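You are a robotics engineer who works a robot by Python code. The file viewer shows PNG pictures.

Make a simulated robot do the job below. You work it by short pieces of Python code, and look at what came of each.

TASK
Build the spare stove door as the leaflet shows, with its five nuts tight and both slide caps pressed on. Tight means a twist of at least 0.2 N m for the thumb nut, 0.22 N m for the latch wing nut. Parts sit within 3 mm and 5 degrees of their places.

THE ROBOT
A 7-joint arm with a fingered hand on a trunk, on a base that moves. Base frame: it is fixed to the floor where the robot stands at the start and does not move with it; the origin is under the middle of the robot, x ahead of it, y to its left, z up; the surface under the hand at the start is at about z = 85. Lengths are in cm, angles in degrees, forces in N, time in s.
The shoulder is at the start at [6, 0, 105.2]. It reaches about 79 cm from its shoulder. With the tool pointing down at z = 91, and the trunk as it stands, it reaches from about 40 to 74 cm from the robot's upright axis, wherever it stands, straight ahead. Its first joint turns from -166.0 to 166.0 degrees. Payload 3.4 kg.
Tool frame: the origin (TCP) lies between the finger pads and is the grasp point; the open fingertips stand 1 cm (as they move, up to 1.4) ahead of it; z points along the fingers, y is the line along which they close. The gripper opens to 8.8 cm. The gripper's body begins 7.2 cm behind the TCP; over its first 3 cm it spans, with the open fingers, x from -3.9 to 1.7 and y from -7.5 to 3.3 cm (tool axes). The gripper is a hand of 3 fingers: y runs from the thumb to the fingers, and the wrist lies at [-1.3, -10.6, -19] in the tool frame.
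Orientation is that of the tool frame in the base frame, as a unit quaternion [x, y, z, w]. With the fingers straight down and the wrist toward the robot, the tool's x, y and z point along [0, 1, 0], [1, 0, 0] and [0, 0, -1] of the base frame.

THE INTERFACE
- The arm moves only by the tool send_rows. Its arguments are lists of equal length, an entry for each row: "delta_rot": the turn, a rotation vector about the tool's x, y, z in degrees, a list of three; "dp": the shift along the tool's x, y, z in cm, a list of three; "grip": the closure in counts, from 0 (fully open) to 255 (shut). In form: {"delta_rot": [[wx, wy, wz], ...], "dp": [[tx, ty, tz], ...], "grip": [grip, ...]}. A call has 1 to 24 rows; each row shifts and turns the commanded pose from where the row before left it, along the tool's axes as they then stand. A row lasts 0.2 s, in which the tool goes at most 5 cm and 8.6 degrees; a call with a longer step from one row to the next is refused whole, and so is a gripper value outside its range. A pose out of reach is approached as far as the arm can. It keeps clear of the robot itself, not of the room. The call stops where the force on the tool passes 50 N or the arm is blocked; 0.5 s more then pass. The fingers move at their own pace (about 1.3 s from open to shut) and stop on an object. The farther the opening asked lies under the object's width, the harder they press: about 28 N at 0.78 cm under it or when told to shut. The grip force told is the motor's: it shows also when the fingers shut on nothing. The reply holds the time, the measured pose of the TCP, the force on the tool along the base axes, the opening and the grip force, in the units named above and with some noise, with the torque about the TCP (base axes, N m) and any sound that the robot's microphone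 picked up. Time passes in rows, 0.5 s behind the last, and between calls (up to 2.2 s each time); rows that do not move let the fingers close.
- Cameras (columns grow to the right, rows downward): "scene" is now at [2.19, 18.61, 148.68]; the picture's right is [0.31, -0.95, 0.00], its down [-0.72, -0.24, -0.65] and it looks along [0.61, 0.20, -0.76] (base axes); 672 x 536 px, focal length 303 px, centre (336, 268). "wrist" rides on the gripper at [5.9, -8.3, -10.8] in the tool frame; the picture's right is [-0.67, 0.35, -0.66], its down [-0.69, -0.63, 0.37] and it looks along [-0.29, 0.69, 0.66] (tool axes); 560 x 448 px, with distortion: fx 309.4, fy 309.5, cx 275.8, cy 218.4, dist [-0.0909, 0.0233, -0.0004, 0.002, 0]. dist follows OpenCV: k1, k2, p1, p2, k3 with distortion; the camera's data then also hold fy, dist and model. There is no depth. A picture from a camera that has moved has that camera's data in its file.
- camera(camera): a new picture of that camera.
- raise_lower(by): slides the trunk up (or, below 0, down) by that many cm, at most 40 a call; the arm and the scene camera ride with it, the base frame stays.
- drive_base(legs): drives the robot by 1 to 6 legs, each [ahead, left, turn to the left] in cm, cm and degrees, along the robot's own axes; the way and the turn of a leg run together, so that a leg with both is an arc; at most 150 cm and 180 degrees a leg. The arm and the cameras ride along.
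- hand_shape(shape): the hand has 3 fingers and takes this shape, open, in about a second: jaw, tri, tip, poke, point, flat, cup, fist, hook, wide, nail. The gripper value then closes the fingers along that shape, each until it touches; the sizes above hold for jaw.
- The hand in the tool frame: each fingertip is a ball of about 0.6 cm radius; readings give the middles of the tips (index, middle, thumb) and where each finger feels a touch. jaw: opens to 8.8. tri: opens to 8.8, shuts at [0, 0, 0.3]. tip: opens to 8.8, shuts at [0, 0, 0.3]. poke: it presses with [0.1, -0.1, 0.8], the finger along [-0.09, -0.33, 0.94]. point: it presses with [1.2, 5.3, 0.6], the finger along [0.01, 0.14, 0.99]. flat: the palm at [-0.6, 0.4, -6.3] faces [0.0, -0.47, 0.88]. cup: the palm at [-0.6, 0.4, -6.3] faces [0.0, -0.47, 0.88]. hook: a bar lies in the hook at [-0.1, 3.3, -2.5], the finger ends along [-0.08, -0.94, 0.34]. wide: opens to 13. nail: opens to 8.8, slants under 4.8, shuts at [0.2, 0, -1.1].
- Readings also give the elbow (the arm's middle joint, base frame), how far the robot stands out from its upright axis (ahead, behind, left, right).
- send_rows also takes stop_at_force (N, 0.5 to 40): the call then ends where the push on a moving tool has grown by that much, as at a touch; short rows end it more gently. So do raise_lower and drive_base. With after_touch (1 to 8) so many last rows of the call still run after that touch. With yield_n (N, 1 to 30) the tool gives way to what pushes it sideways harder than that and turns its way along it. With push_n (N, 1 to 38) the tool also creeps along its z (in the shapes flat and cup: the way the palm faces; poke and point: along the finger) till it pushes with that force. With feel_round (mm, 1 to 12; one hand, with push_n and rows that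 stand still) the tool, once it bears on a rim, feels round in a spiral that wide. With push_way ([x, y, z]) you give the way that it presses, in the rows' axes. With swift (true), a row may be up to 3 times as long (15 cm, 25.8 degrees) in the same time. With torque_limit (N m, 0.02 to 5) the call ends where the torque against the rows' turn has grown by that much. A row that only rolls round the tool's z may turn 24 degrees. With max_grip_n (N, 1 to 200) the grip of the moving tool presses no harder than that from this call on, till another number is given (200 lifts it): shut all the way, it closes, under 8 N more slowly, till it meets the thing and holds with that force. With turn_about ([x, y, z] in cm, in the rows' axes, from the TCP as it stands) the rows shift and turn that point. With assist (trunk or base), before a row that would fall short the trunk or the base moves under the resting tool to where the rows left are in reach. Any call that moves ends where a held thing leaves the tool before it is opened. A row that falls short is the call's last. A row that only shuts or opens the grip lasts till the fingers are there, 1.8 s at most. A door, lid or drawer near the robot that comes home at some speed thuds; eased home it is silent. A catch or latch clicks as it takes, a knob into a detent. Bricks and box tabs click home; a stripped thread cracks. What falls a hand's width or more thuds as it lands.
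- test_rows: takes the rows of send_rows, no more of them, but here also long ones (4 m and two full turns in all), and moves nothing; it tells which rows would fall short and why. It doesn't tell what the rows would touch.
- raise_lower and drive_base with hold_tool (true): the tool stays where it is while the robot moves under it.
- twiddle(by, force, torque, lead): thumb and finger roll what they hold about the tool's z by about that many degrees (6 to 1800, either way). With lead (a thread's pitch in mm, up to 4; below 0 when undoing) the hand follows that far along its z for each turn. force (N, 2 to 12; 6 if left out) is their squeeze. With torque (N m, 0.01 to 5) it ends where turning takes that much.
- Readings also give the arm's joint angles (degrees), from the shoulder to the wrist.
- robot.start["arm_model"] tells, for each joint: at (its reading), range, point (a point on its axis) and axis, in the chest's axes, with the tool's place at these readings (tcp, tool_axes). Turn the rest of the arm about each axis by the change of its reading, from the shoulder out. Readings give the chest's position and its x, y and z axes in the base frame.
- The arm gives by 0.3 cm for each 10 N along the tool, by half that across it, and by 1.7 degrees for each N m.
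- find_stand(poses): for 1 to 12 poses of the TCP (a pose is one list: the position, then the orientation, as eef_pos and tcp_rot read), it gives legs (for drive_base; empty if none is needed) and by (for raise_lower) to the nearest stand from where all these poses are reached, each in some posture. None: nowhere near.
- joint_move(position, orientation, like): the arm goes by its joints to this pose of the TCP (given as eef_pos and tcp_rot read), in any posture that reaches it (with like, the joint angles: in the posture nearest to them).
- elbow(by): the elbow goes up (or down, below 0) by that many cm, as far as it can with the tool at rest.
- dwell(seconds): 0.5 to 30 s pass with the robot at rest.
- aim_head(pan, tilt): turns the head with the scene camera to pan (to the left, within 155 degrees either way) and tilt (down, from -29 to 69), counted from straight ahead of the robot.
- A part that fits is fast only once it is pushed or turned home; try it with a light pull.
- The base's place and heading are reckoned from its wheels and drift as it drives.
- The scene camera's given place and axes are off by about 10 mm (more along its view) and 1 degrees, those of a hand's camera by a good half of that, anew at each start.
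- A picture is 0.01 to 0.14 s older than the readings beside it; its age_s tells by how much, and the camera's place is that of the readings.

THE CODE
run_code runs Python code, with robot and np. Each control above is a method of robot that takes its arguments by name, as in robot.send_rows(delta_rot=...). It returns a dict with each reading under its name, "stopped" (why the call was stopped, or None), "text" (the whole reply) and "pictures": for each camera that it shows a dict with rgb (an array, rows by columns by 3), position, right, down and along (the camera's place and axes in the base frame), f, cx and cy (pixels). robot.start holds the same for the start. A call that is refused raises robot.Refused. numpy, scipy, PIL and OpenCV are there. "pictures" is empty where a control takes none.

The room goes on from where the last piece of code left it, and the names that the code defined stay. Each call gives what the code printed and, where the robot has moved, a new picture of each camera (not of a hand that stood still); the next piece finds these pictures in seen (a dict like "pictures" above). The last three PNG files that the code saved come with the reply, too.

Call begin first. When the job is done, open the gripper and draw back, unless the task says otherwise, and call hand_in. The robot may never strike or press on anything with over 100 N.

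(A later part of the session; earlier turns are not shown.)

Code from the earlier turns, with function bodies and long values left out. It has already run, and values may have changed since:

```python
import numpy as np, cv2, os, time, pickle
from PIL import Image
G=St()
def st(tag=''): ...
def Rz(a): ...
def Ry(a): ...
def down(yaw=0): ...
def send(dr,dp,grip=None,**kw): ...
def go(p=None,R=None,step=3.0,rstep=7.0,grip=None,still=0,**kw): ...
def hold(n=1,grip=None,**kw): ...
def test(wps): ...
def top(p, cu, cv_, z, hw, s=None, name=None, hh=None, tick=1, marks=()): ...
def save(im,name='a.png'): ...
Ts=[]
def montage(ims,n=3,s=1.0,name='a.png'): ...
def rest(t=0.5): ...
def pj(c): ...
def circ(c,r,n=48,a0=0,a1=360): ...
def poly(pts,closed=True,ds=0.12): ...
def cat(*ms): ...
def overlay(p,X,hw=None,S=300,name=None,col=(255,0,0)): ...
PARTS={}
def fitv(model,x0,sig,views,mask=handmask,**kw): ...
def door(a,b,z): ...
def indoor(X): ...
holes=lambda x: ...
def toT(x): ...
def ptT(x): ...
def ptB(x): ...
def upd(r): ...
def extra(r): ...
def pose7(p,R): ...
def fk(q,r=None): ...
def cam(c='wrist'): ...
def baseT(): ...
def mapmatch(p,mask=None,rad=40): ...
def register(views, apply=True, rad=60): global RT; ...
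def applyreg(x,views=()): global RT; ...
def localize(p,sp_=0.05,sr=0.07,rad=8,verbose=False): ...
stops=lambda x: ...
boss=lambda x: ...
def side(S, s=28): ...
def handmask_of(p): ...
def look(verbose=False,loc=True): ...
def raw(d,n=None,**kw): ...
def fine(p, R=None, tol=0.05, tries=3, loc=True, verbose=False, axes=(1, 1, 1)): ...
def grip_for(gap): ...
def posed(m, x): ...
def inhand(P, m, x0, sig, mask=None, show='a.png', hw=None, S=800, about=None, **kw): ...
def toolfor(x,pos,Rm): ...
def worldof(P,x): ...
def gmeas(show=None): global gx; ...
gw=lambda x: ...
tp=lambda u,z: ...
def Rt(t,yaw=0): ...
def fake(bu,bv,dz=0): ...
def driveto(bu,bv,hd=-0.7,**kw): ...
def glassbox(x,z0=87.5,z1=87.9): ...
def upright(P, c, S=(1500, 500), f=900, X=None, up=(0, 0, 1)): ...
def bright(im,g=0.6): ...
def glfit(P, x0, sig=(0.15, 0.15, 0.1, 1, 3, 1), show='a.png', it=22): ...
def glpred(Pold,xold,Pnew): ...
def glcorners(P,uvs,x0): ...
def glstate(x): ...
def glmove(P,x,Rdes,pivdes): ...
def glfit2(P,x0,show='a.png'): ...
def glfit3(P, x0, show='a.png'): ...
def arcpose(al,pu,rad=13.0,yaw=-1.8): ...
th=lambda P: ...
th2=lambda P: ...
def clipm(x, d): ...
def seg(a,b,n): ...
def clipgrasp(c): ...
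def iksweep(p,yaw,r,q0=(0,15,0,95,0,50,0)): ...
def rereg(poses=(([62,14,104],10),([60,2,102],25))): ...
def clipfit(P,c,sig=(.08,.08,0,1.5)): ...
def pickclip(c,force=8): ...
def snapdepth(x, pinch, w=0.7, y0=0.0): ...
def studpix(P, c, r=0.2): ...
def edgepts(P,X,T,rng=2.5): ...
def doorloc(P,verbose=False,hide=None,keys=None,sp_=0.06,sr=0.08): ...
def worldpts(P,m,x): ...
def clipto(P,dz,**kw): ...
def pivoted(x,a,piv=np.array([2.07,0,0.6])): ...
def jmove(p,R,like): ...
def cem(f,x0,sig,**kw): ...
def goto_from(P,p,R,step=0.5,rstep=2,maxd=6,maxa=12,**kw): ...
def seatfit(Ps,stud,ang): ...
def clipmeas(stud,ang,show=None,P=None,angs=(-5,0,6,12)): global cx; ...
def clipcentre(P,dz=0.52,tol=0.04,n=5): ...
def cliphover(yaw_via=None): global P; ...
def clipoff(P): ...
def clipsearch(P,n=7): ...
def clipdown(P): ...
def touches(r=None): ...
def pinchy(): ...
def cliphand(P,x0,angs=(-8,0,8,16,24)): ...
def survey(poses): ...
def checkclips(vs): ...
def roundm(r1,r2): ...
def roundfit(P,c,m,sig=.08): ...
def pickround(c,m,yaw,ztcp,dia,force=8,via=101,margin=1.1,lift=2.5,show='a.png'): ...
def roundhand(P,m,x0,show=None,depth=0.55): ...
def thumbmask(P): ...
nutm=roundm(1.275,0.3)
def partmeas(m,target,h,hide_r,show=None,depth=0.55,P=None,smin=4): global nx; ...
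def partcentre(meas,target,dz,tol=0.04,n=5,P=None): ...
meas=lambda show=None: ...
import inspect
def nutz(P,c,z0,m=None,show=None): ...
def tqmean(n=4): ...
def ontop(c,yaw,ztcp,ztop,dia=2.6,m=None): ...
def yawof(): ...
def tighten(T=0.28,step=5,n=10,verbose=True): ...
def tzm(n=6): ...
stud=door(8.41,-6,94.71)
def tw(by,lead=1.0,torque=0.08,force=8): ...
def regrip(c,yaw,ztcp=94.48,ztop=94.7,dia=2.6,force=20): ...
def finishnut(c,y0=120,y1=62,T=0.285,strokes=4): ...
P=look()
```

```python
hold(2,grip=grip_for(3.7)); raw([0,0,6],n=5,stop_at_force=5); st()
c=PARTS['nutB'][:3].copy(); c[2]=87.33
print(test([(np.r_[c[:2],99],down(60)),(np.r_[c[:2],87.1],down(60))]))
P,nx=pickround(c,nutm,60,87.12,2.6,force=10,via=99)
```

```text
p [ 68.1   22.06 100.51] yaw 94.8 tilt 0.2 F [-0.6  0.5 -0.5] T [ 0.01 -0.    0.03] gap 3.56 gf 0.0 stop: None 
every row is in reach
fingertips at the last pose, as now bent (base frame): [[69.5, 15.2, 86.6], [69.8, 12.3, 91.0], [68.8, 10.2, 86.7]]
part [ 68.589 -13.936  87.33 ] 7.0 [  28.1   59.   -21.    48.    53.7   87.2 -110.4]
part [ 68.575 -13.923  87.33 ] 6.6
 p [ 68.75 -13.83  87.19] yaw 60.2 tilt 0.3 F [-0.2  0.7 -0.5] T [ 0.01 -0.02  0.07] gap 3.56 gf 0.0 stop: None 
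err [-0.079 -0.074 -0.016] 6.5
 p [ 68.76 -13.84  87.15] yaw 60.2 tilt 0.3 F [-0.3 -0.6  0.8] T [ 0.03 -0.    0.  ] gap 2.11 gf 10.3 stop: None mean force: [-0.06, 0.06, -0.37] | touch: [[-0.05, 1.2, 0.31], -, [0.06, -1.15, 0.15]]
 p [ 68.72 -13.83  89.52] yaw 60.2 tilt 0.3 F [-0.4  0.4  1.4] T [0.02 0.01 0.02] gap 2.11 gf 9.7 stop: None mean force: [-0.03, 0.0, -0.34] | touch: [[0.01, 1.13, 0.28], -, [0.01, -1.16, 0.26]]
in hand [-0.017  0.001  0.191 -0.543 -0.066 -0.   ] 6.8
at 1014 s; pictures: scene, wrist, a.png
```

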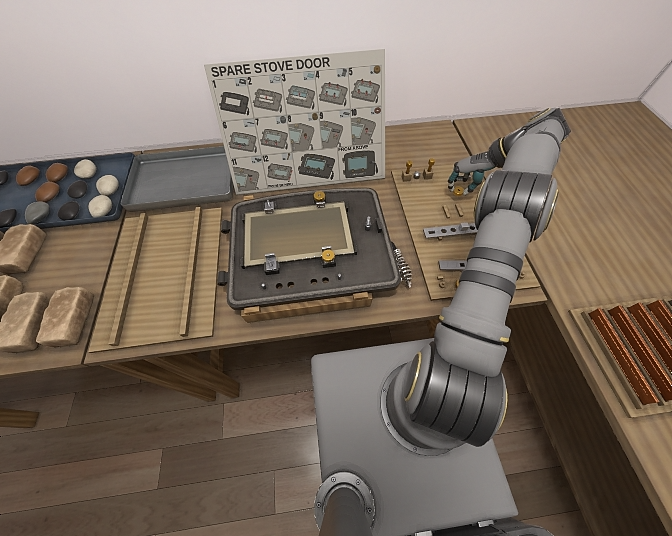

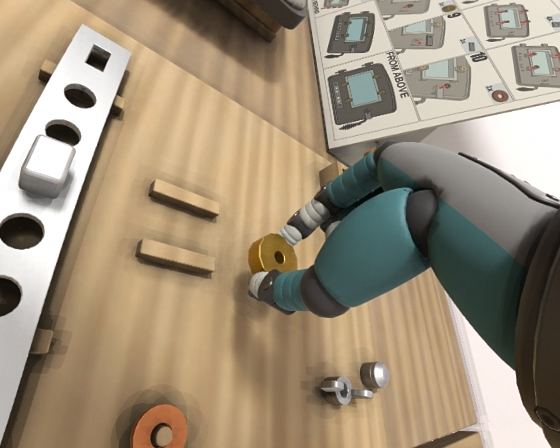

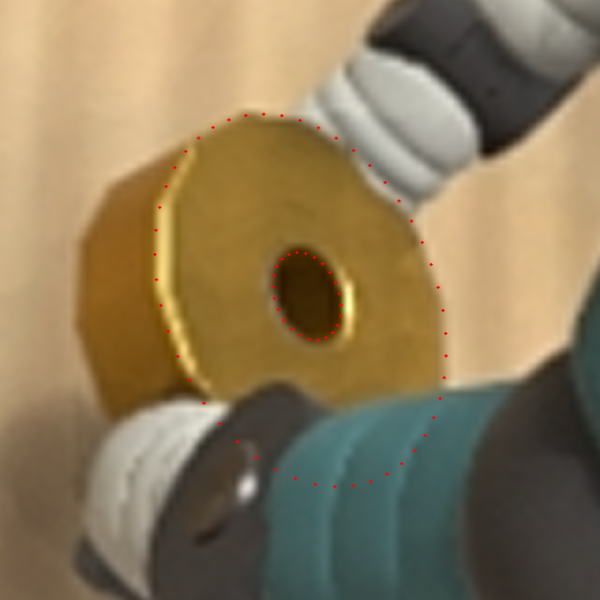

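```python
def nuton(yaw=100):
    go(stud+[0,0,2.5],down(yaw),step=1,stop_at_force=4); assert not G.r['stopped']
    P=partcentre(meas,stud,0.25,tol=0.05)
    raw([0,0,-0.7],n=7,stop_at_force=2.0); st(); P=meas()
    if not G.fm[2]>1.0:
        e=stud-P['bot']; assert np.abs(e[:2]).max()<0.3; raw([e[0]*.6,e[1]*.6,-1.02+e[2]],n=6,stop_at_force=2.0); st()
    P=meas('m.png'); return P
stud=door(8.41,6,94.71)
print(test([(np.array([67,-12,101.]),down(60)),(stud+[0,0,6],down(100)),(stud+[0,0,0],down(100)),(stud,down(120)),(stud,down(62))]))
go([67,-12,101],down(60)); go(stud+[0,0,6],down(100),step=4); st(); print(G.q)
P=nuton()
```

```text
every row is in reach
fingertips at the last pose, as now bent (base frame): [[50.6, 58.3, 94.5], [51.1, 56.5, 99.7], [50.3, 55.2, 94.6]]
 p [ 68.38  33.67 100.48] yaw 100.0 tilt 0.4 F [ 0.2 -0.5 -0.3] T [-0.04 -0.01  0.  ] gap 2.11 gf 10.4 stop: None touch: [[-0.01, 1.2, 0.34], -, [-0.02, -1.23, 0.22]]
[-18.4  45.5  -4.7  53.2  40.6  81.  -91.9]
hand [ 0.   -0.02  0.18 -1.4   1.42 -0.  ] 6.5 | bottom-target [0.06 0.04 1.31] tilt [-1.9  1.7] F [ 0.3 -0.1 -0.7] T [0.01 0.02 0.01] loc [-0.02 -0.09 -0.02]
hand [ 0.01 -0.03  0.16 -1.32  2.17 -0.  ] 6.6 | bottom-target [-0.04 -0.02  0.21] tilt [-2.   2.4] F [-0.3 -0.1 -0.2] T [ 0.01  0.01 -0.01] loc [ 0.08 -0.01 -0.04]
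 p [68.12 33.9  95.46] yaw 100.0 tilt 0.5 F [ 0.2  0.9 -0.2] T [-0.04 -0.03 -0.03] gap 2.11 gf 10.3 stop: None touch: [[0.01, 1.23, 0.34], -, [0.08, -1.2, 0.19]]
hand [-0.05  0.02  0.24 -3.63  1.25 -0.  ] 6.6 | bottom-target [-0.05 -0.1  -0.37] tilt [-4.1  1.1] F [ 0.4  0.4 -0.1] T [0.   0.01 0.  ] loc [ 0.05 -0.03 -0.02]
 p [68.17 34.05 94.82] yaw 100.0 tilt 0.4 F [ 0.6 -0.4  0. ] T [ 0.02 -0.02  0.01] gap 2.07 gf 9.5 stop: None touch: [[-0.02, 1.21, 0.32], -, [-0.01, -1.18, 0.18]]
hand [-0.03 -0.05  0.22 -1.03 -0.37 -0.  ] 7.1 | bottom-target [ 0.02  0.01 -1.03] tilt [-1.2 -0.1] F [ 0.8 -0.1  0. ] T [ 0.02 -0.01  0.02] loc [-0.04 -0.04  0.  ]
at 1027 s; pictures: scene, wrist, m.png
```

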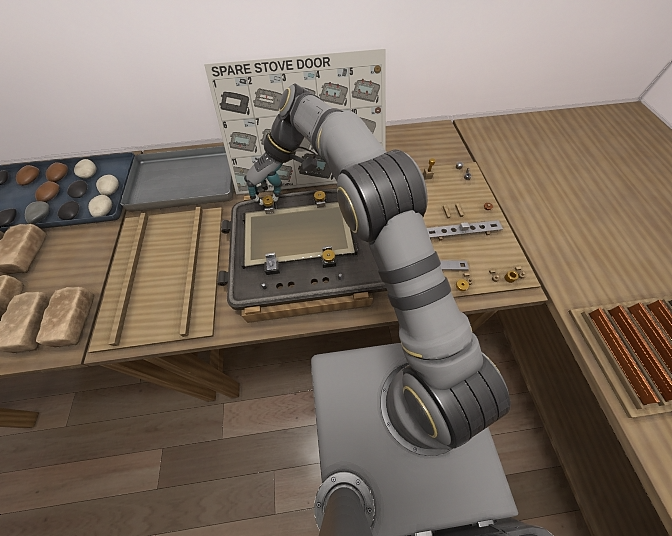

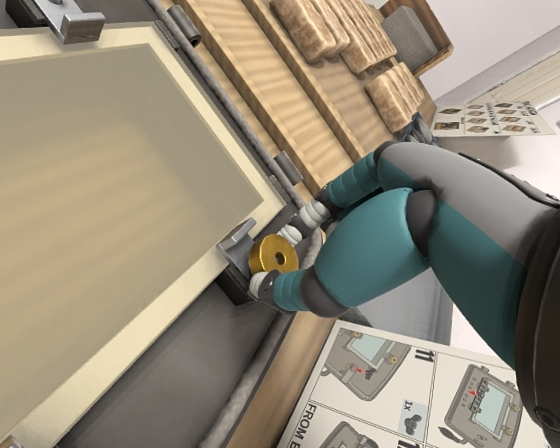

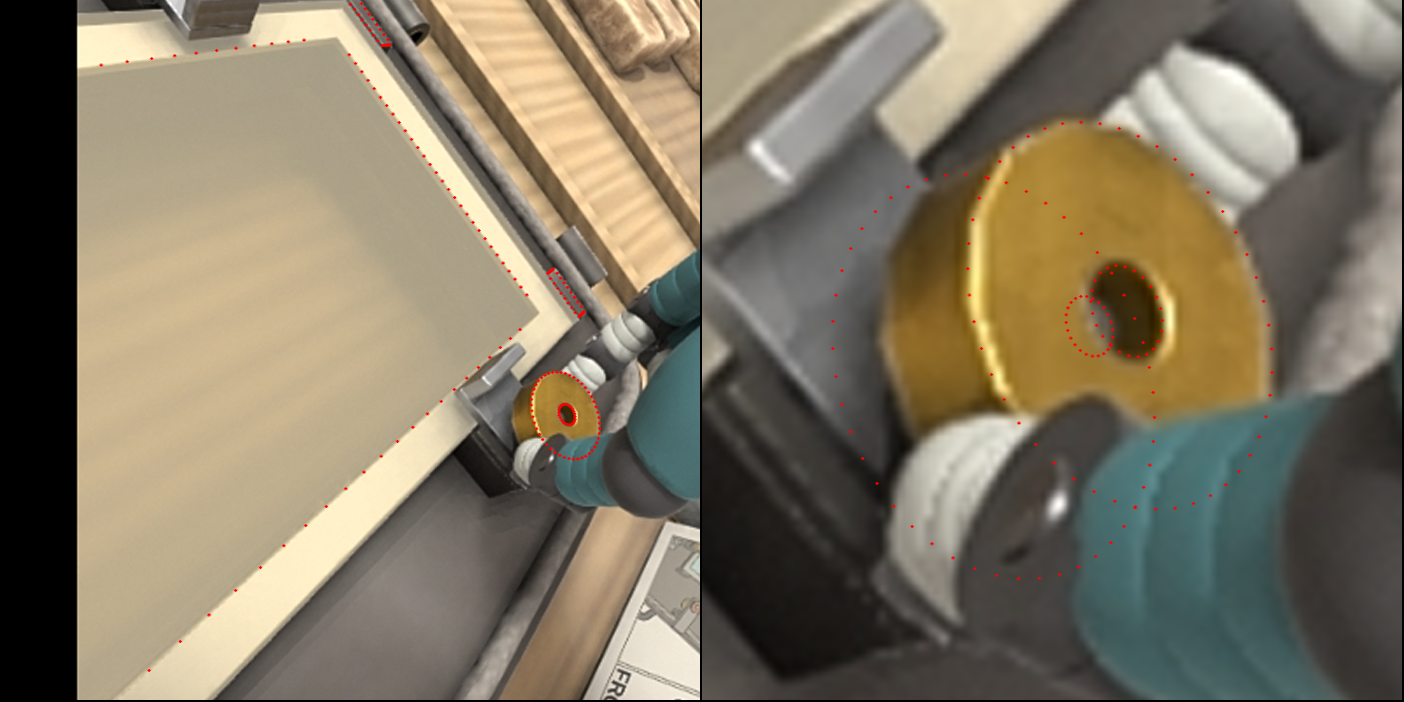

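```python
send([[0,0,5]]*2,[[0,0,0]]*2,push_n=2.5); st()
r=tw(1130); rest(); P=look(); z=nutz(P,stud,94.75)
assert z<94.85
ok=finishnut(stud,strokes=5); P=look(); nutz(P,stud,94.7,show='m.png')
```

```text
p [68.15 34.07 94.78] yaw 90.0 tilt 0.2 F [0.3 0.3 2.2] T [ 0.05 -0.01  0.02] gap 2.14 gf 9.9 stop: None touch: [[-0.02, 1.23, 0.35], -, [-0.05, -1.22, 0.2]]
 p [68.15 33.99 94.52] yaw 90.0 tilt 0.3 F [ 0.7 -0.1 -0.2] T [-0.02 -0.   -0.02] gap 2.54 gf 0.0 stop: None fingers rolled: 1134.0 | strokes: 28
nut top [68.15 33.93 94.68] side err 0.01 score 5.8 tcp z 94.52
nut top [68.15 33.92 94.69] side err 0.01 score 5.9 tcp z 94.39
 p [68.07 34.1  94.47] yaw 119.9 tilt 0.2 F [-0.3 -0.2  0.3] T [-0.02  0.06  0.01] gap 1.87 gf 19.9 stop: None mean force: [0.1, 0.26, 0.29] | touch: [[-0.01, 1.21, 0.3], -, [-0.09, -1.25, 0.19]]
[np.float64(0.05), np.float64(0.04), np.float64(0.04), np.float64(0.05), np.float64(0.09), np.float64(0.03), np.float64(0.08), np.float64(0.1), np.float64(0.09), np.float64(0.08), 0.115]
nut top [68.15 33.92 94.69] side err 0.01 score 5.6 tcp z 94.5
 p [68.15 34.05 94.42] yaw 119.9 tilt 0.3 F [-0.5 -0.6 -0.3] T [-0.02 -0.    0.02] gap 1.73 gf 20.2 stop: None mean force: [0.09, -0.1, 0.16] | touch: [[-0.08, 1.18, 0.29], -, [-0.02, -1.2, 0.19]]
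[np.float64(0.04), np.float64(0.04), np.float64(0.1), 0.12, 0.14, 0.15, 0.14, 0.2, 0.2, 0.19, 0.21, 0.218, 0.23]
nut top [68.15 33.92 94.68] side err 0.01 score 5.7 tcp z 94.56
 p [68.3  34.03 94.6 ] yaw 119.7 tilt 0.2 F [-0.5  2.3 -0.5] T [0.04 0.   0.03] gap 1.63 gf 19.5 stop: None mean force: [-0.81, 0.42, 0.13] | touch: [[-0.03, 1.27, 0.35], -, [0.1, -1.18, 0.23]]
[np.float64(0.05), np.float64(0.07), 0.228, 0.243, 0.258, 0.277] TIGHT at yaw 97 [1.  0.5 0.2]
nut top [68.14 33.93 94.67] side err 0.02 score 5.5 tcp z 94.46
at 1155 s; pictures: scene, wrist, m.png
```

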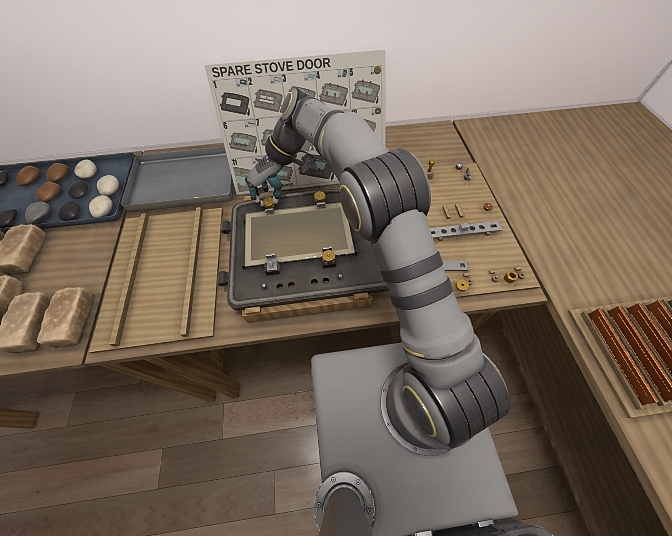

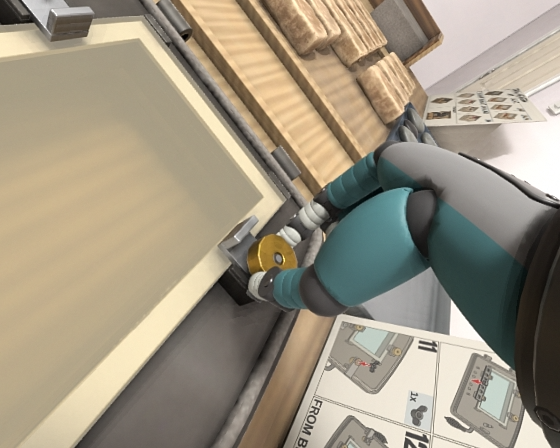

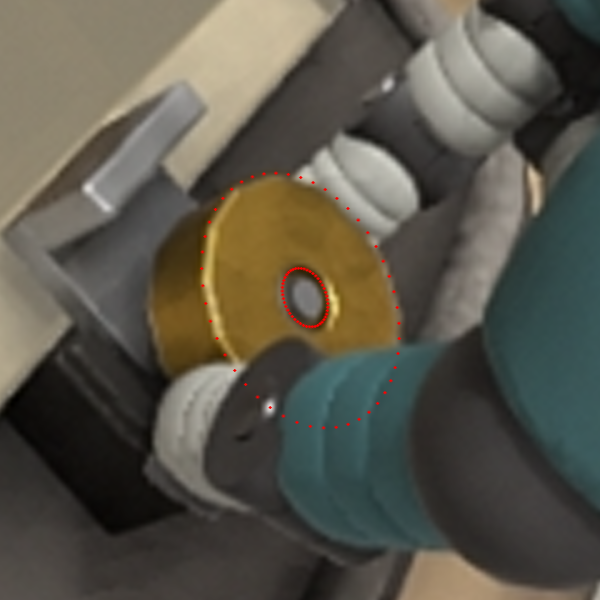

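```python
send([[0,0,2]]*2,[[0,0,0]]*2); print(tzm())
hold(2,grip=grip_for(3.7)); raw([0,0,6],n=5,stop_at_force=5); st()
go([56,5,103],down(50),step=4); print(G.q)
c=PARTS['nutD'][:3].copy(); c[2]=87.33
for y in (0,15,30):
    print(y,test([(np.r_[c[:2],101],down(y)),(np.r_[c[:2],87.1],down(y))]))
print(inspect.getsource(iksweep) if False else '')
save(top(Ts[6],44.5,-8,86.5,8,40,None) if False else seen['wrist']['rgb'],'m.png') if False else None
```

```text
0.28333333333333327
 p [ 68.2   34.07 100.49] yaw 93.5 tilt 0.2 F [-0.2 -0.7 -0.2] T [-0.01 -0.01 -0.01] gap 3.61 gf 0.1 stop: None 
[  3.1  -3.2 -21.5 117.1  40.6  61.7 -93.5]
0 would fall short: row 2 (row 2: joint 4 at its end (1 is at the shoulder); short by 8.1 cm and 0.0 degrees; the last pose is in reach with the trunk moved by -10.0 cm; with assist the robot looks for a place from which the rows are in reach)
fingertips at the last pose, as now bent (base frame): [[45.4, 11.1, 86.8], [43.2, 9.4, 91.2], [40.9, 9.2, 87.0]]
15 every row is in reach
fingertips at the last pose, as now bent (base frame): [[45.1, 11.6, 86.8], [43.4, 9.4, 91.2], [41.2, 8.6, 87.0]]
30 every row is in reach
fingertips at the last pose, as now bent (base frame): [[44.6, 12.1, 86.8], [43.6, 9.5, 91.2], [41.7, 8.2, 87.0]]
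at 1165 s; pictures: scene, wrist
```

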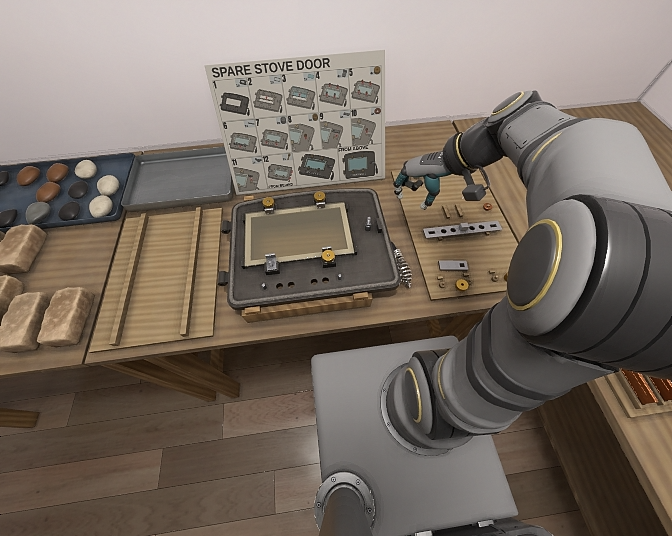

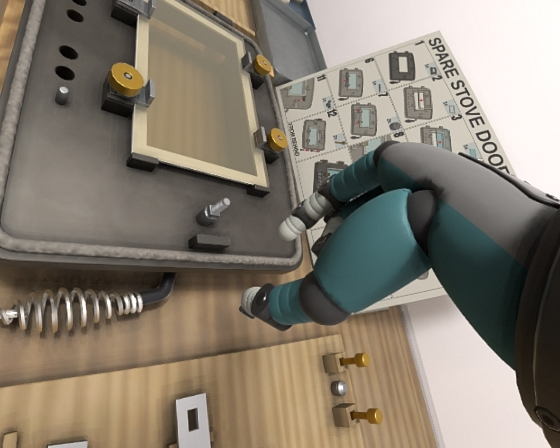

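```python
go([45,-6.4,100],down(35),step=4); rest(); P=look(); print(G.q)
Ws=[P]
top(P,46,-7,86.3,8,50,'m.png')
```

```text
[  11.9  -11.4  -39.3  127.4   33.2   63.3 -102.8]
at 1167 s; pictures: scene, wrist, m.png
```

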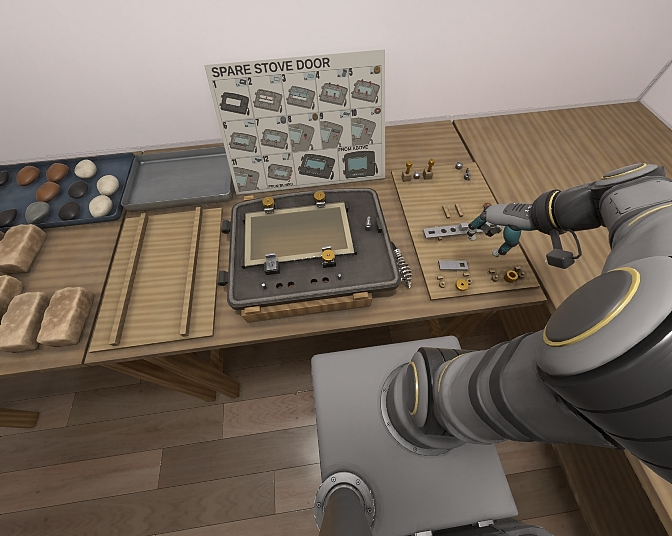

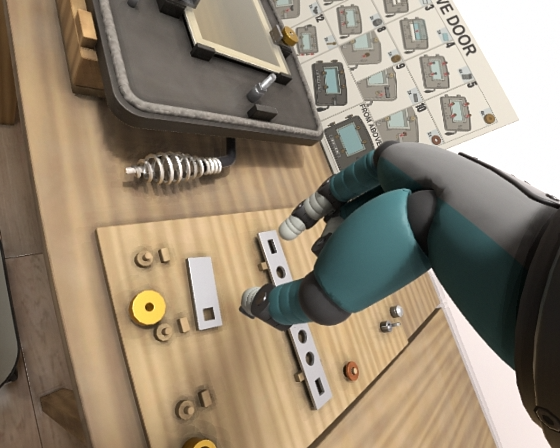

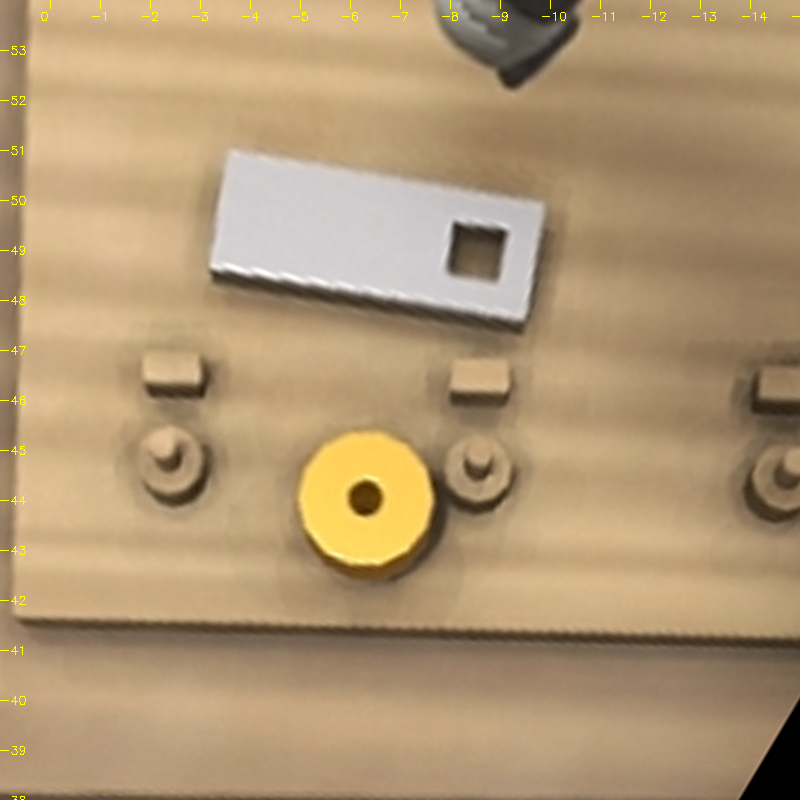

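```python
P,nx=pickround(c,nutm,35,87.12,2.6,force=10,via=99)
```

```text
part [43.597 -6.387 87.33 ] 7.6 [  12.3    0.5  -45.1  136.5   46.8   56.  -124.6]
part [43.627 -6.418 87.33 ] 7.0
 p [43.71 -6.42 87.1 ] yaw 34.8 tilt 0.0 F [ 0.4 -0.6  0.8] T [ 0.01 -0.    0.  ] gap 3.61 gf 0.0 stop: None 
err [-0.047 -0.     0.039] 7.1
 p [43.69 -6.41 87.08] yaw 34.8 tilt 0.0 F [ 0.2 -0.1  0.8] T [-0.03 -0.01  0.04] gap 2.12 gf 9.9 stop: None mean force: [-0.04, -0.1, 0.08] | touch: [[0.04, 1.12, 0.29], -, [-0.01, -1.31, 0.15]]
 p [43.82 -6.5  89.55] yaw 34.8 tilt 0.2 F [-0.5 -0.1 -0.3] T [-0.05  0.01 -0.02] gap 2.12 gf 10.1 stop: None mean force: [0.07, -0.32, -0.28] | touch: [[-0.03, 1.12, 0.21], -, [0.08, -1.34, 0.17]]
in hand [-0.118  0.031  0.275 -0.494 -1.04   0.   ] 6.6
at 1180 s; pictures: scene, wrist, a.png
```

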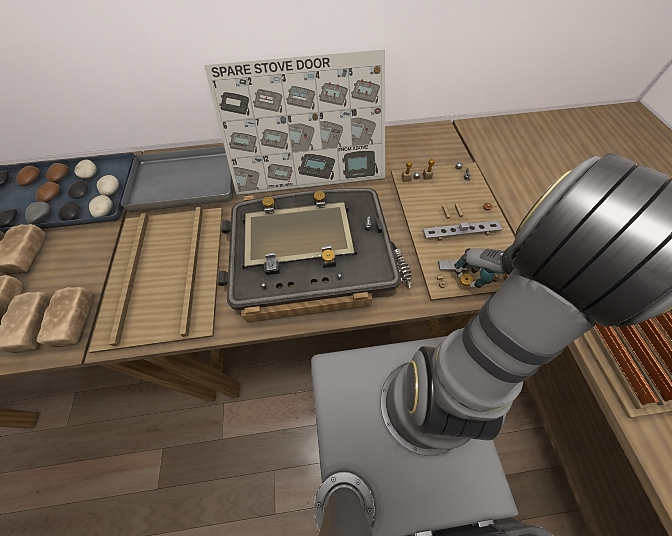

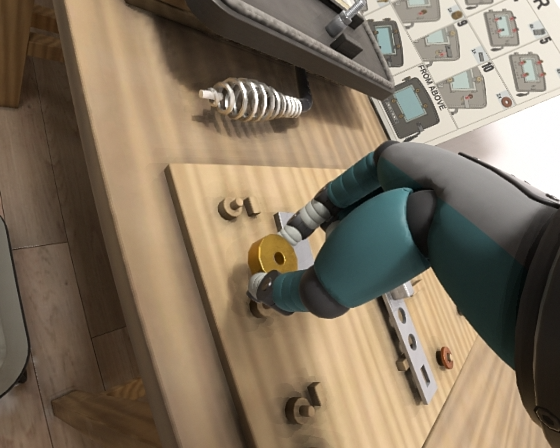

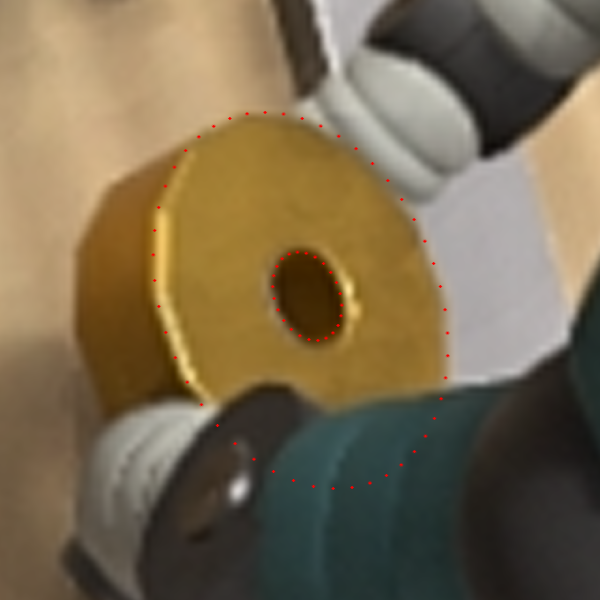

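```python
stud=door(-8.41,6,94.71)
print(test([(np.array([45,-6,101.]),down(35)),(np.array([56,12,102.]),down(70)),(stud+[0,0,6],down(100)),(stud+[0,0,0],down(100)),(stud,down(120)),(stud,down(62))]))
go([45,-6,101],down(35)); go([56,12,102],down(70),step=4); go(stud+[0,0,6],down(100),step=4); st(); print(G.q)
P=nuton()
```

```text
every row is in reach
fingertips at the last pose, as now bent (base frame): [[34.9, 52.1, 94.5], [35.4, 50.4, 99.7], [34.6, 49.0, 94.6]]
 p [ 51.37  33.94 100.74] yaw 100.0 tilt 0.1 F [ 0.4  0.6 -0.3] T [ 0.02  0.01 -0.01] gap 0.0 gf 10.1 stop: None 
[-25.    7.3  -1.6 109.1  42.   61.9 -97.1]
Traceback (most recent call last):
  File "code117", line 3, in nuton
    P=partcentre(meas,stud,0.25,tol=0.05)
  File "code97", line 12, in partcentre
    P=P or meas()
           ~~~~^^
  File "code97", line 22, in <lambda>
    meas=lambda show=None: partmeas(nutm,stud,NH,1.4,show)
                           ~~~~~~~~^^^^^^^^^^^^^^^^^^^^^^^
  File "code97", line 5, in partmeas
    x,s=roundhand(P,m,nx,depth=depth); assert s>smin and touches()[2] is not None,('poor fit',s); nx=x
                                              ^^^^^^^^^^^^^^^^^^^^^^^^^^^^^^^^^^^
AssertionError: ('poor fit', np.float64(3.882947585596317))
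at 1189 s; pictures: scene, wrist
```

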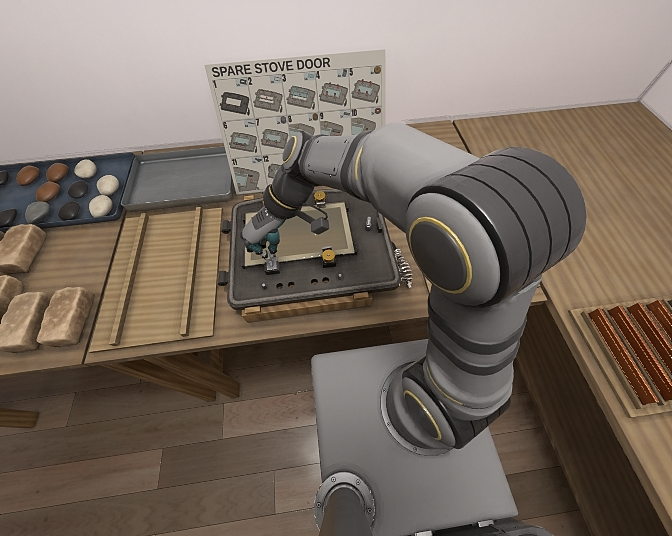

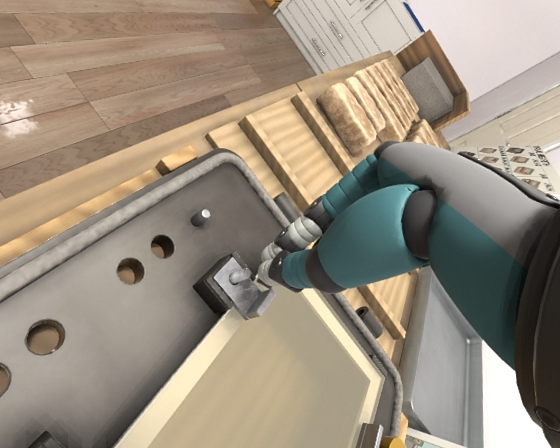

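```python
raw([0,0,10],n=4); go([55,40,112],down(30),step=4); rest(); 
S=cam('scene'); save(np.array(Image.fromarray(S['rgb'][150:420,200:600]).resize((1600,1080),Image.BICUBIC)),'m.png') if 'Image' in globals() else None
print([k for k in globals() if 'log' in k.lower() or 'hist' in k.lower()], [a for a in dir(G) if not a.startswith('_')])
```

```text
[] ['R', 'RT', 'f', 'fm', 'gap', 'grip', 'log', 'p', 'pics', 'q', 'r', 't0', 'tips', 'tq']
at 1195 s; pictures: scene, wrist, m.png
```

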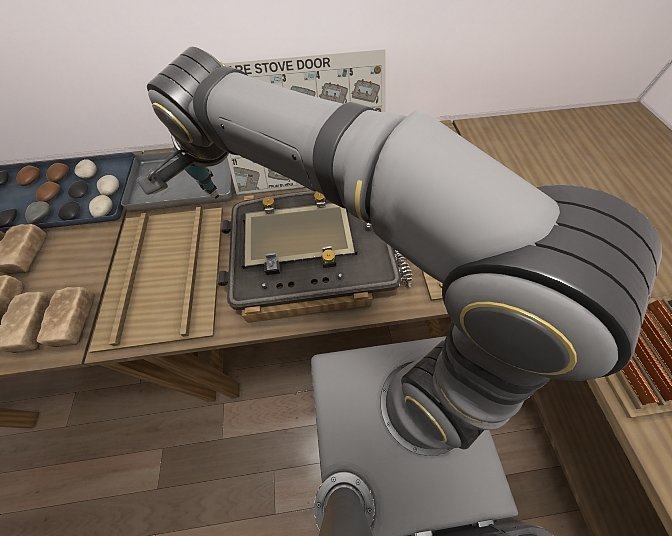

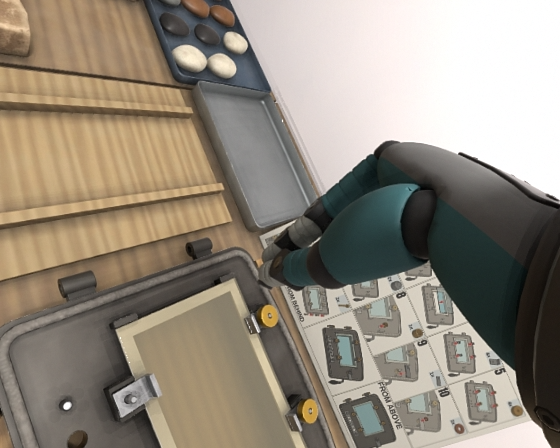

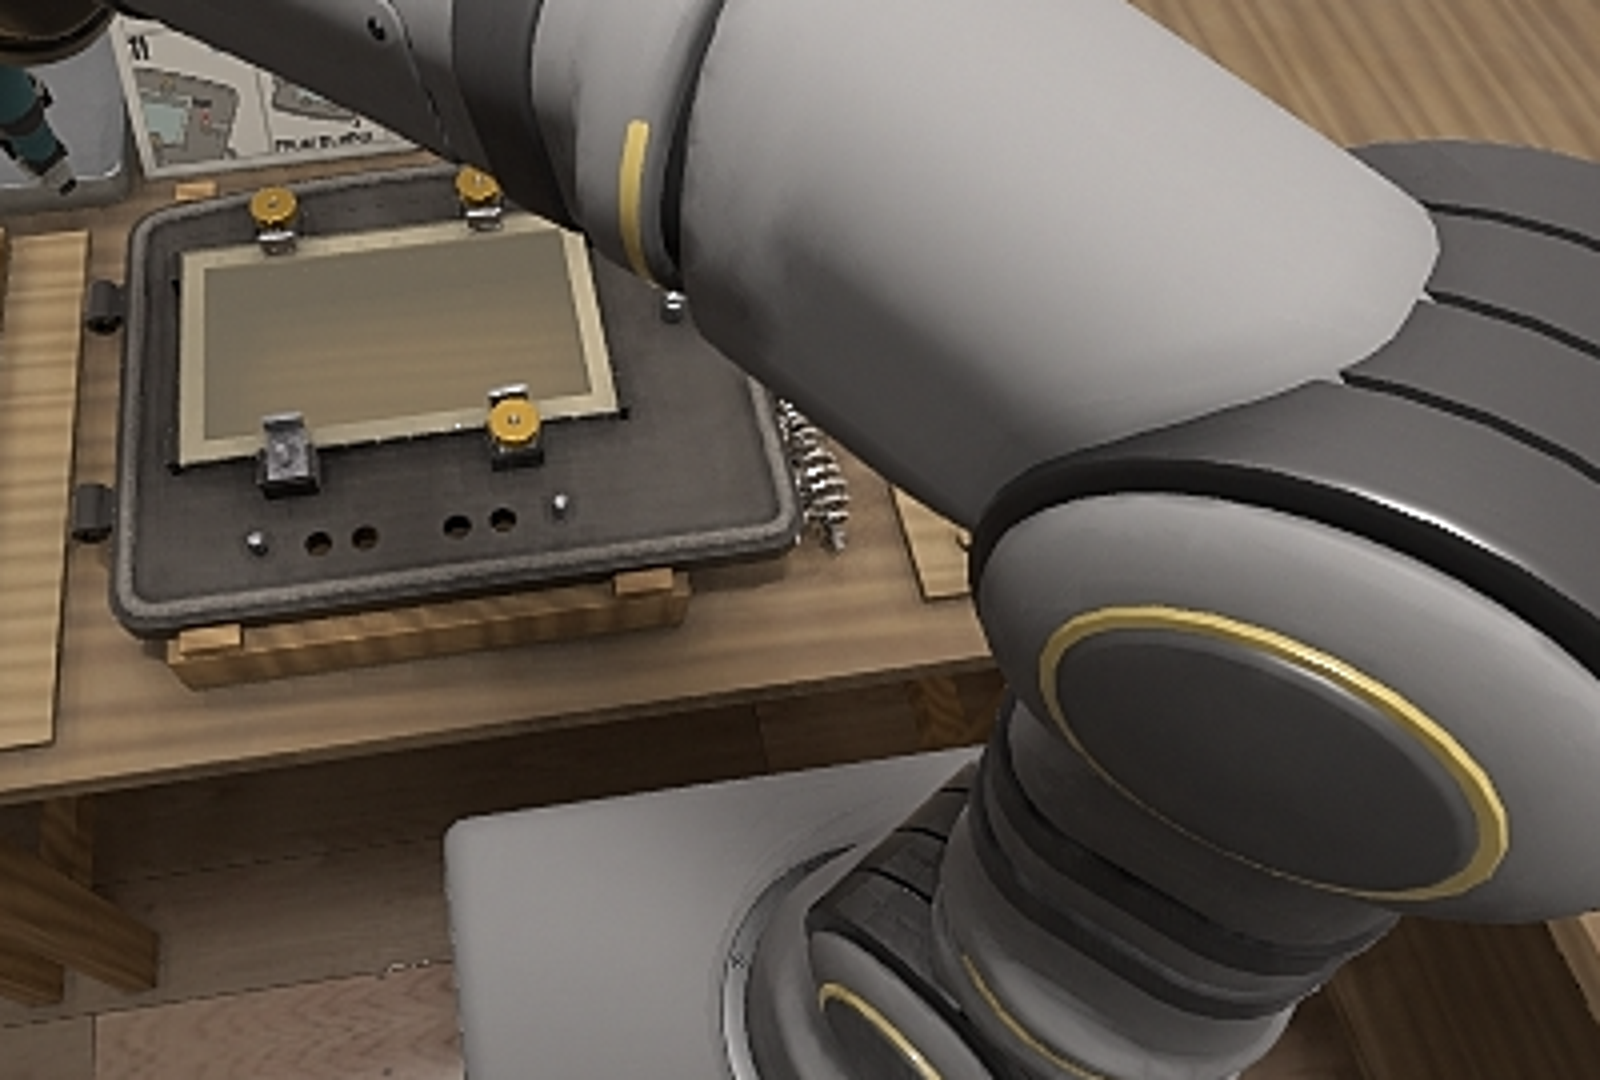

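```python
print(type(G.log),len(G.log))
for l in G.log[-14:]: print(l if not isinstance(l,dict) else {k:l[k] for k in l if k in('clock','stopped','sound','finger_gap','eef_pos')})
go([58,5,108],down(50),step=4); go([50,-6,104],down(40),step=4); rest(); P=look()
```

```text
<class 'list'> 867
(1175.6, array([43.711, -6.419, 87.1  ]), array([ 0.404, -0.598,  0.8  ]), None)
(1176.1, array([43.696, -6.402, 87.09 ]), array([ 0.282,  0.425, -0.6  ]), None)
(1176.8, array([43.693, -6.411, 87.1  ]), array([ 1.43 ,  0.063, -0.4  ]), None)
(1178.4, array([43.693, -6.411, 87.08 ]), array([ 0.185, -0.076,  0.8  ]), None)
(1179.9, array([43.813, -6.514, 89.56 ]), array([0. , 0. , 0.3]), None)
(1180.4, array([43.816, -6.505, 89.55 ]), array([-0.484, -0.126, -0.3  ]), None)
(1181.9, array([44.729, -5.939, 99.84 ]), array([ 0.017, -0.223, -0.1  ]), 'stopped in row 4: the held thing left the tool; the commanded pose is now the measured one')
(1184.5, array([ 55.875,  12.254, 101.71 ]), array([ 0.299,  0.202, -1.1  ]), None)
(1186.3, array([ 51.368,  33.94 , 100.74 ]), array([ 0.358,  0.61 , -0.3  ]), None)
(1188.3, array([51.2  , 34.138, 97.27 ]), array([-0.534,  0.543,  1.1  ]), None)
(1188.8, array([51.2  , 34.138, 97.31 ]), array([-0.505, -0.442, -0.2  ]), None)
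(1192.2, array([ 51.474,  34.016, 107.32 ]), array([-1.376, -0.193, -0.3  ]), None)
(1194.8, array([ 54.9  ,  40.166, 112.   ]), array([-0.249, -0.871,  0.9  ]), None)
(1195.3, array([ 54.973,  40.212, 112.11 ]), array([ 0.261,  0.109, -0.5  ]), None)
at 1202 s; pictures: scene, wrist
```

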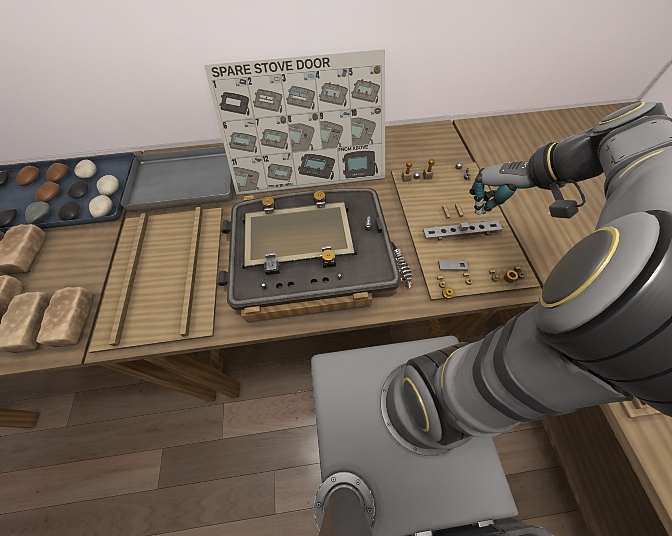

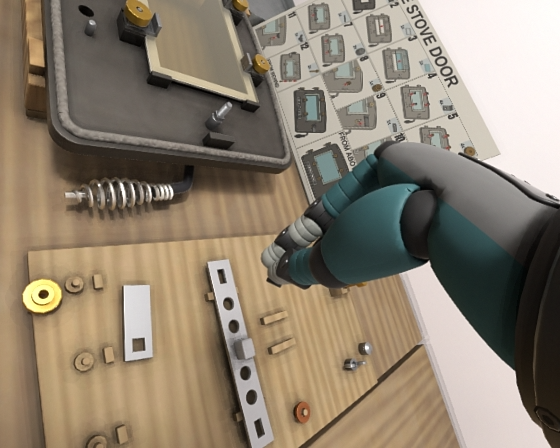

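```python
top(P,43,-4,87.0,5,80,'a.png'); P0=P
hold(1,grip=grip_for(4.5))
go([45,-3,96],down(40),step=3); rest(); P1=look(); 
go([44,-3,94],down(70),step=3); rest(); P2=look(); print(G.q)
c0=np.array([42,-3,87.]); montage([overlay(p,circ(c0,0.05,4)[0],S=600,hw=50) for p in (P0,P1,P2)],3,1,'m.png')
```

```text
[  -9.5    8.   -59.4  127.3   39.3   75.6 -141.5]
at 1209 s; pictures: scene, wrist, a.png, m.png
```

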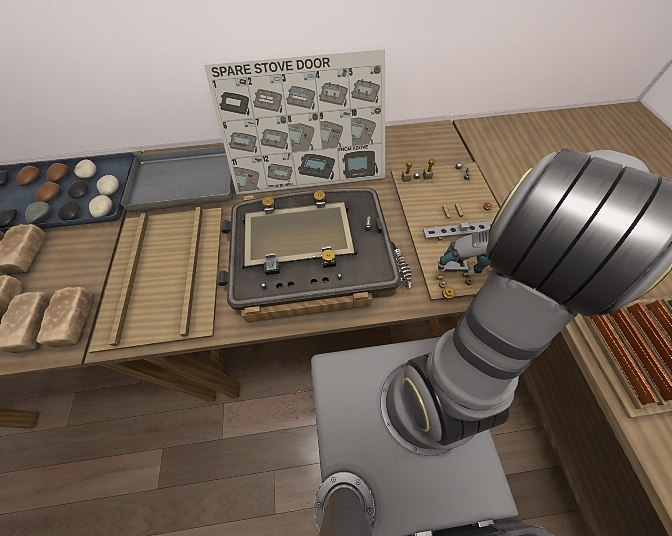

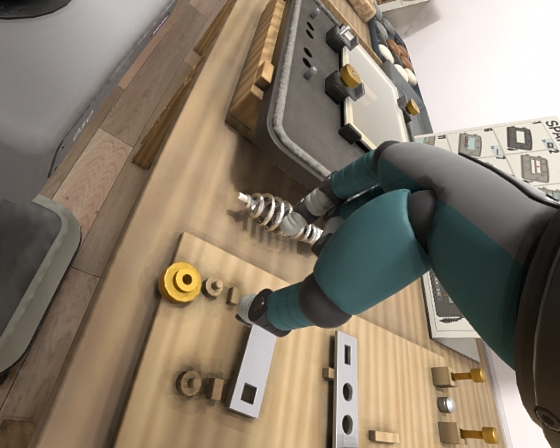

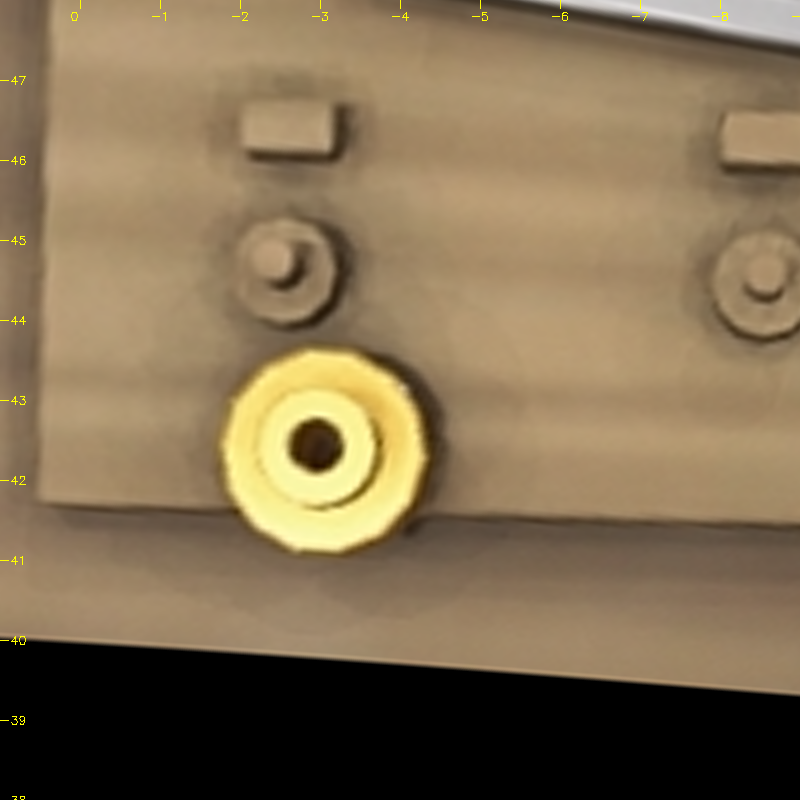

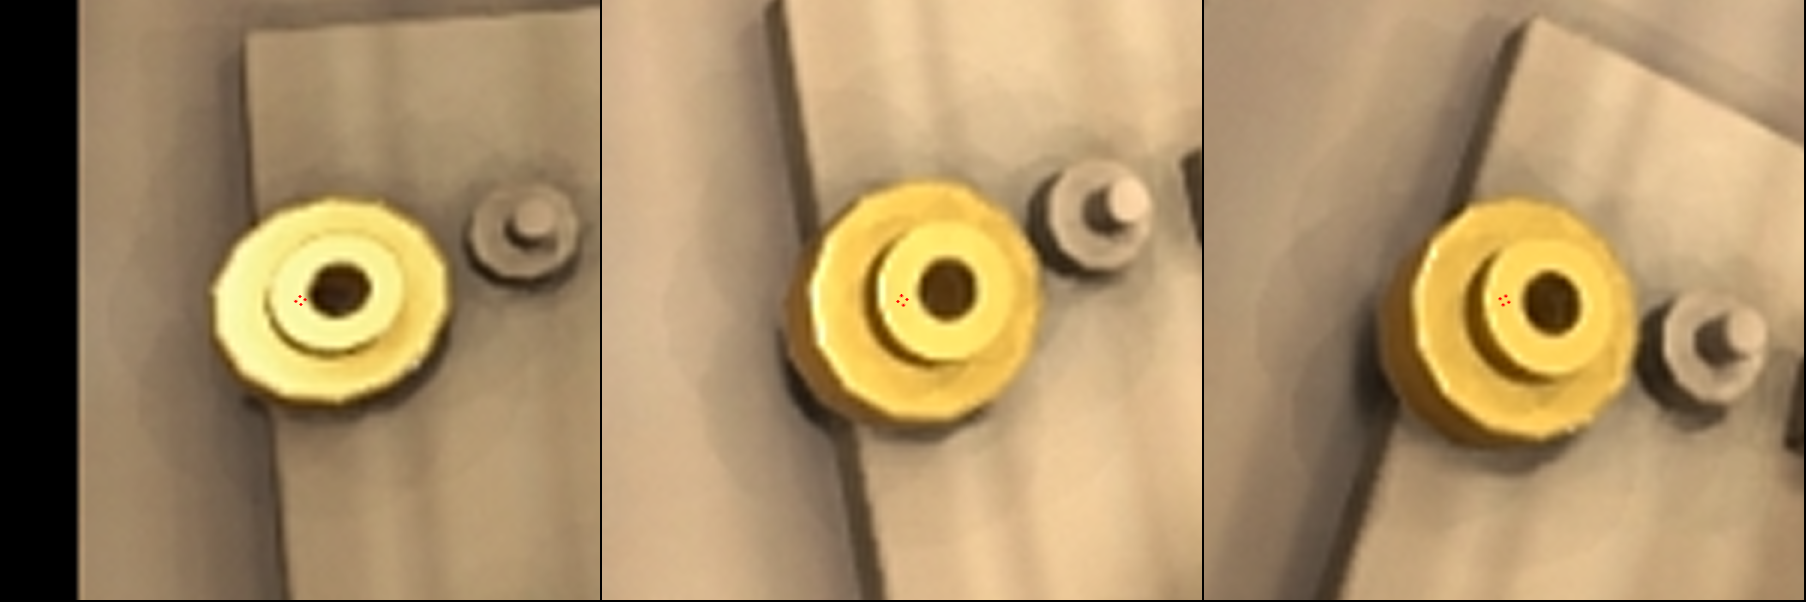

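```python
def gon(R,z,a0=0,n=12): 
    a=np.radians(a0+15+np.arange(n)*360/n); return poly(np.c_[R*np.cos(a),R*np.sin(a),np.full(n,z)],ds=0.13)
# a0 = direction of a flat's normal
def invm(x): # u,v,zhead,ang,R,rb,hb
    m=cat(gon(x[4],0,x[3]),circ([0,0,x[6]],x[5],36),circ([0,0,x[6]],0.3,20)); return m[0]+x[:3],m[1]
best=None
for a in (0,10,20):
    x,s=fitv(invm,[42.3,-3.05,86.9,a,1.3,0.75,0.42],[.08,.08,.08,4,.03,.03,.05],[P0,P1,P2],it=14,n=60)
    print(x.round(2),round(s,2))
    if best is None or s>best[1]: best=(x,s)
xi=best[0]
montage([overlay(p,invm(xi)[0],S=600,hw=35) for p in (P0,P1,P2)],3,1,'m.png')
def Rtilt(t,yaw): return Rz(yaw-90)@Ry(-t)@down(90)
print(Rtilt(75,90).round(2), baseT())
```

```text
Traceback (most recent call last):
  File "code22", line 39, in cem
    Z=rng.multivariate_normal(m,C,n,method='eigh');v=np.array([f(z) for z in Z]);o=np.argsort(-v)[:max(6,n//6)]
                                                               ~^^^
  File "code81", line 10, in g
    v=f(x); return (v if np.isfinite(v) else 0)-0.3*(np.maximum(0,np.abs(x-x0)/sg-3)**2).sum()
  File "code24", line 10, in f
    X,T=model(x); return sum(edgescore(p,X[o],T[o]).sum() for p,o in zip(views,oks) if o.sum()>1)/N
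                         ~~~^^^^^^^^^^^^^^^^^^^^^^^^^^^^^^^^^^^^^^^^^^^^^^^^^^^^^^^^^^^^^^^^^^^^^
  File "code24", line 10, in <genexpr>
    X,T=model(x); return sum(edgescore(p,X[o],T[o]).sum() for p,o in zip(views,oks) if o.sum()>1)/N
                                         ~^^^
IndexError: boolean index did not match indexed array along axis 0; size of axis is 104 but size of corresponding boolean axis is 116
at 1209 s; pictures: none, as the robot has not moved
```

```python
def gon(R,z,a0=0,n=12): 
    a=np.radians(a0+15+np.arange(n+1)*360/n); V=np.c_[R*np.cos(a),R*np.sin(a),np.full(n+1,z)]
    return cat(*[seg(V[i],V[i+1],5) for i in range(n)])
best=None
for a in (0,10,20):
    x,s=fitv(invm,[42.3,-3.05,86.9,a,1.3,0.75,0.42],[.08,.08,.08,4,.03,.03,.05],[P0,P1,P2],it=14,n=60)
    print(x.round(2),round(s,2))
    if best is None or s>best[1]: best=(x,s)
xi=best[0]
montage([overlay(p,invm(xi)[0],S=600,hw=35) for p in (P0,P1,P2)],3,1,'m.png')
def Rtilt(t,yaw): return Rz(yaw-90)@Ry(-t)@down(90)
print(Rtilt(75,90).round(2), baseT())
```

```text
[42.37 -3.01 86.84  0.73  1.29  0.7   0.49] 7.37
[42.36 -3.01 86.85 21.28  1.29  0.7   0.49] 7.37
[42.37 -3.01 86.82 21.1   1.29  0.71  0.5 ] 7.37
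[[-0.26  0.    0.97]
 [ 0.    1.    0.  ]
 [-0.97  0.   -0.26]] [15.014  9.58  -1.071]
at 1209 s; pictures: m.png
```

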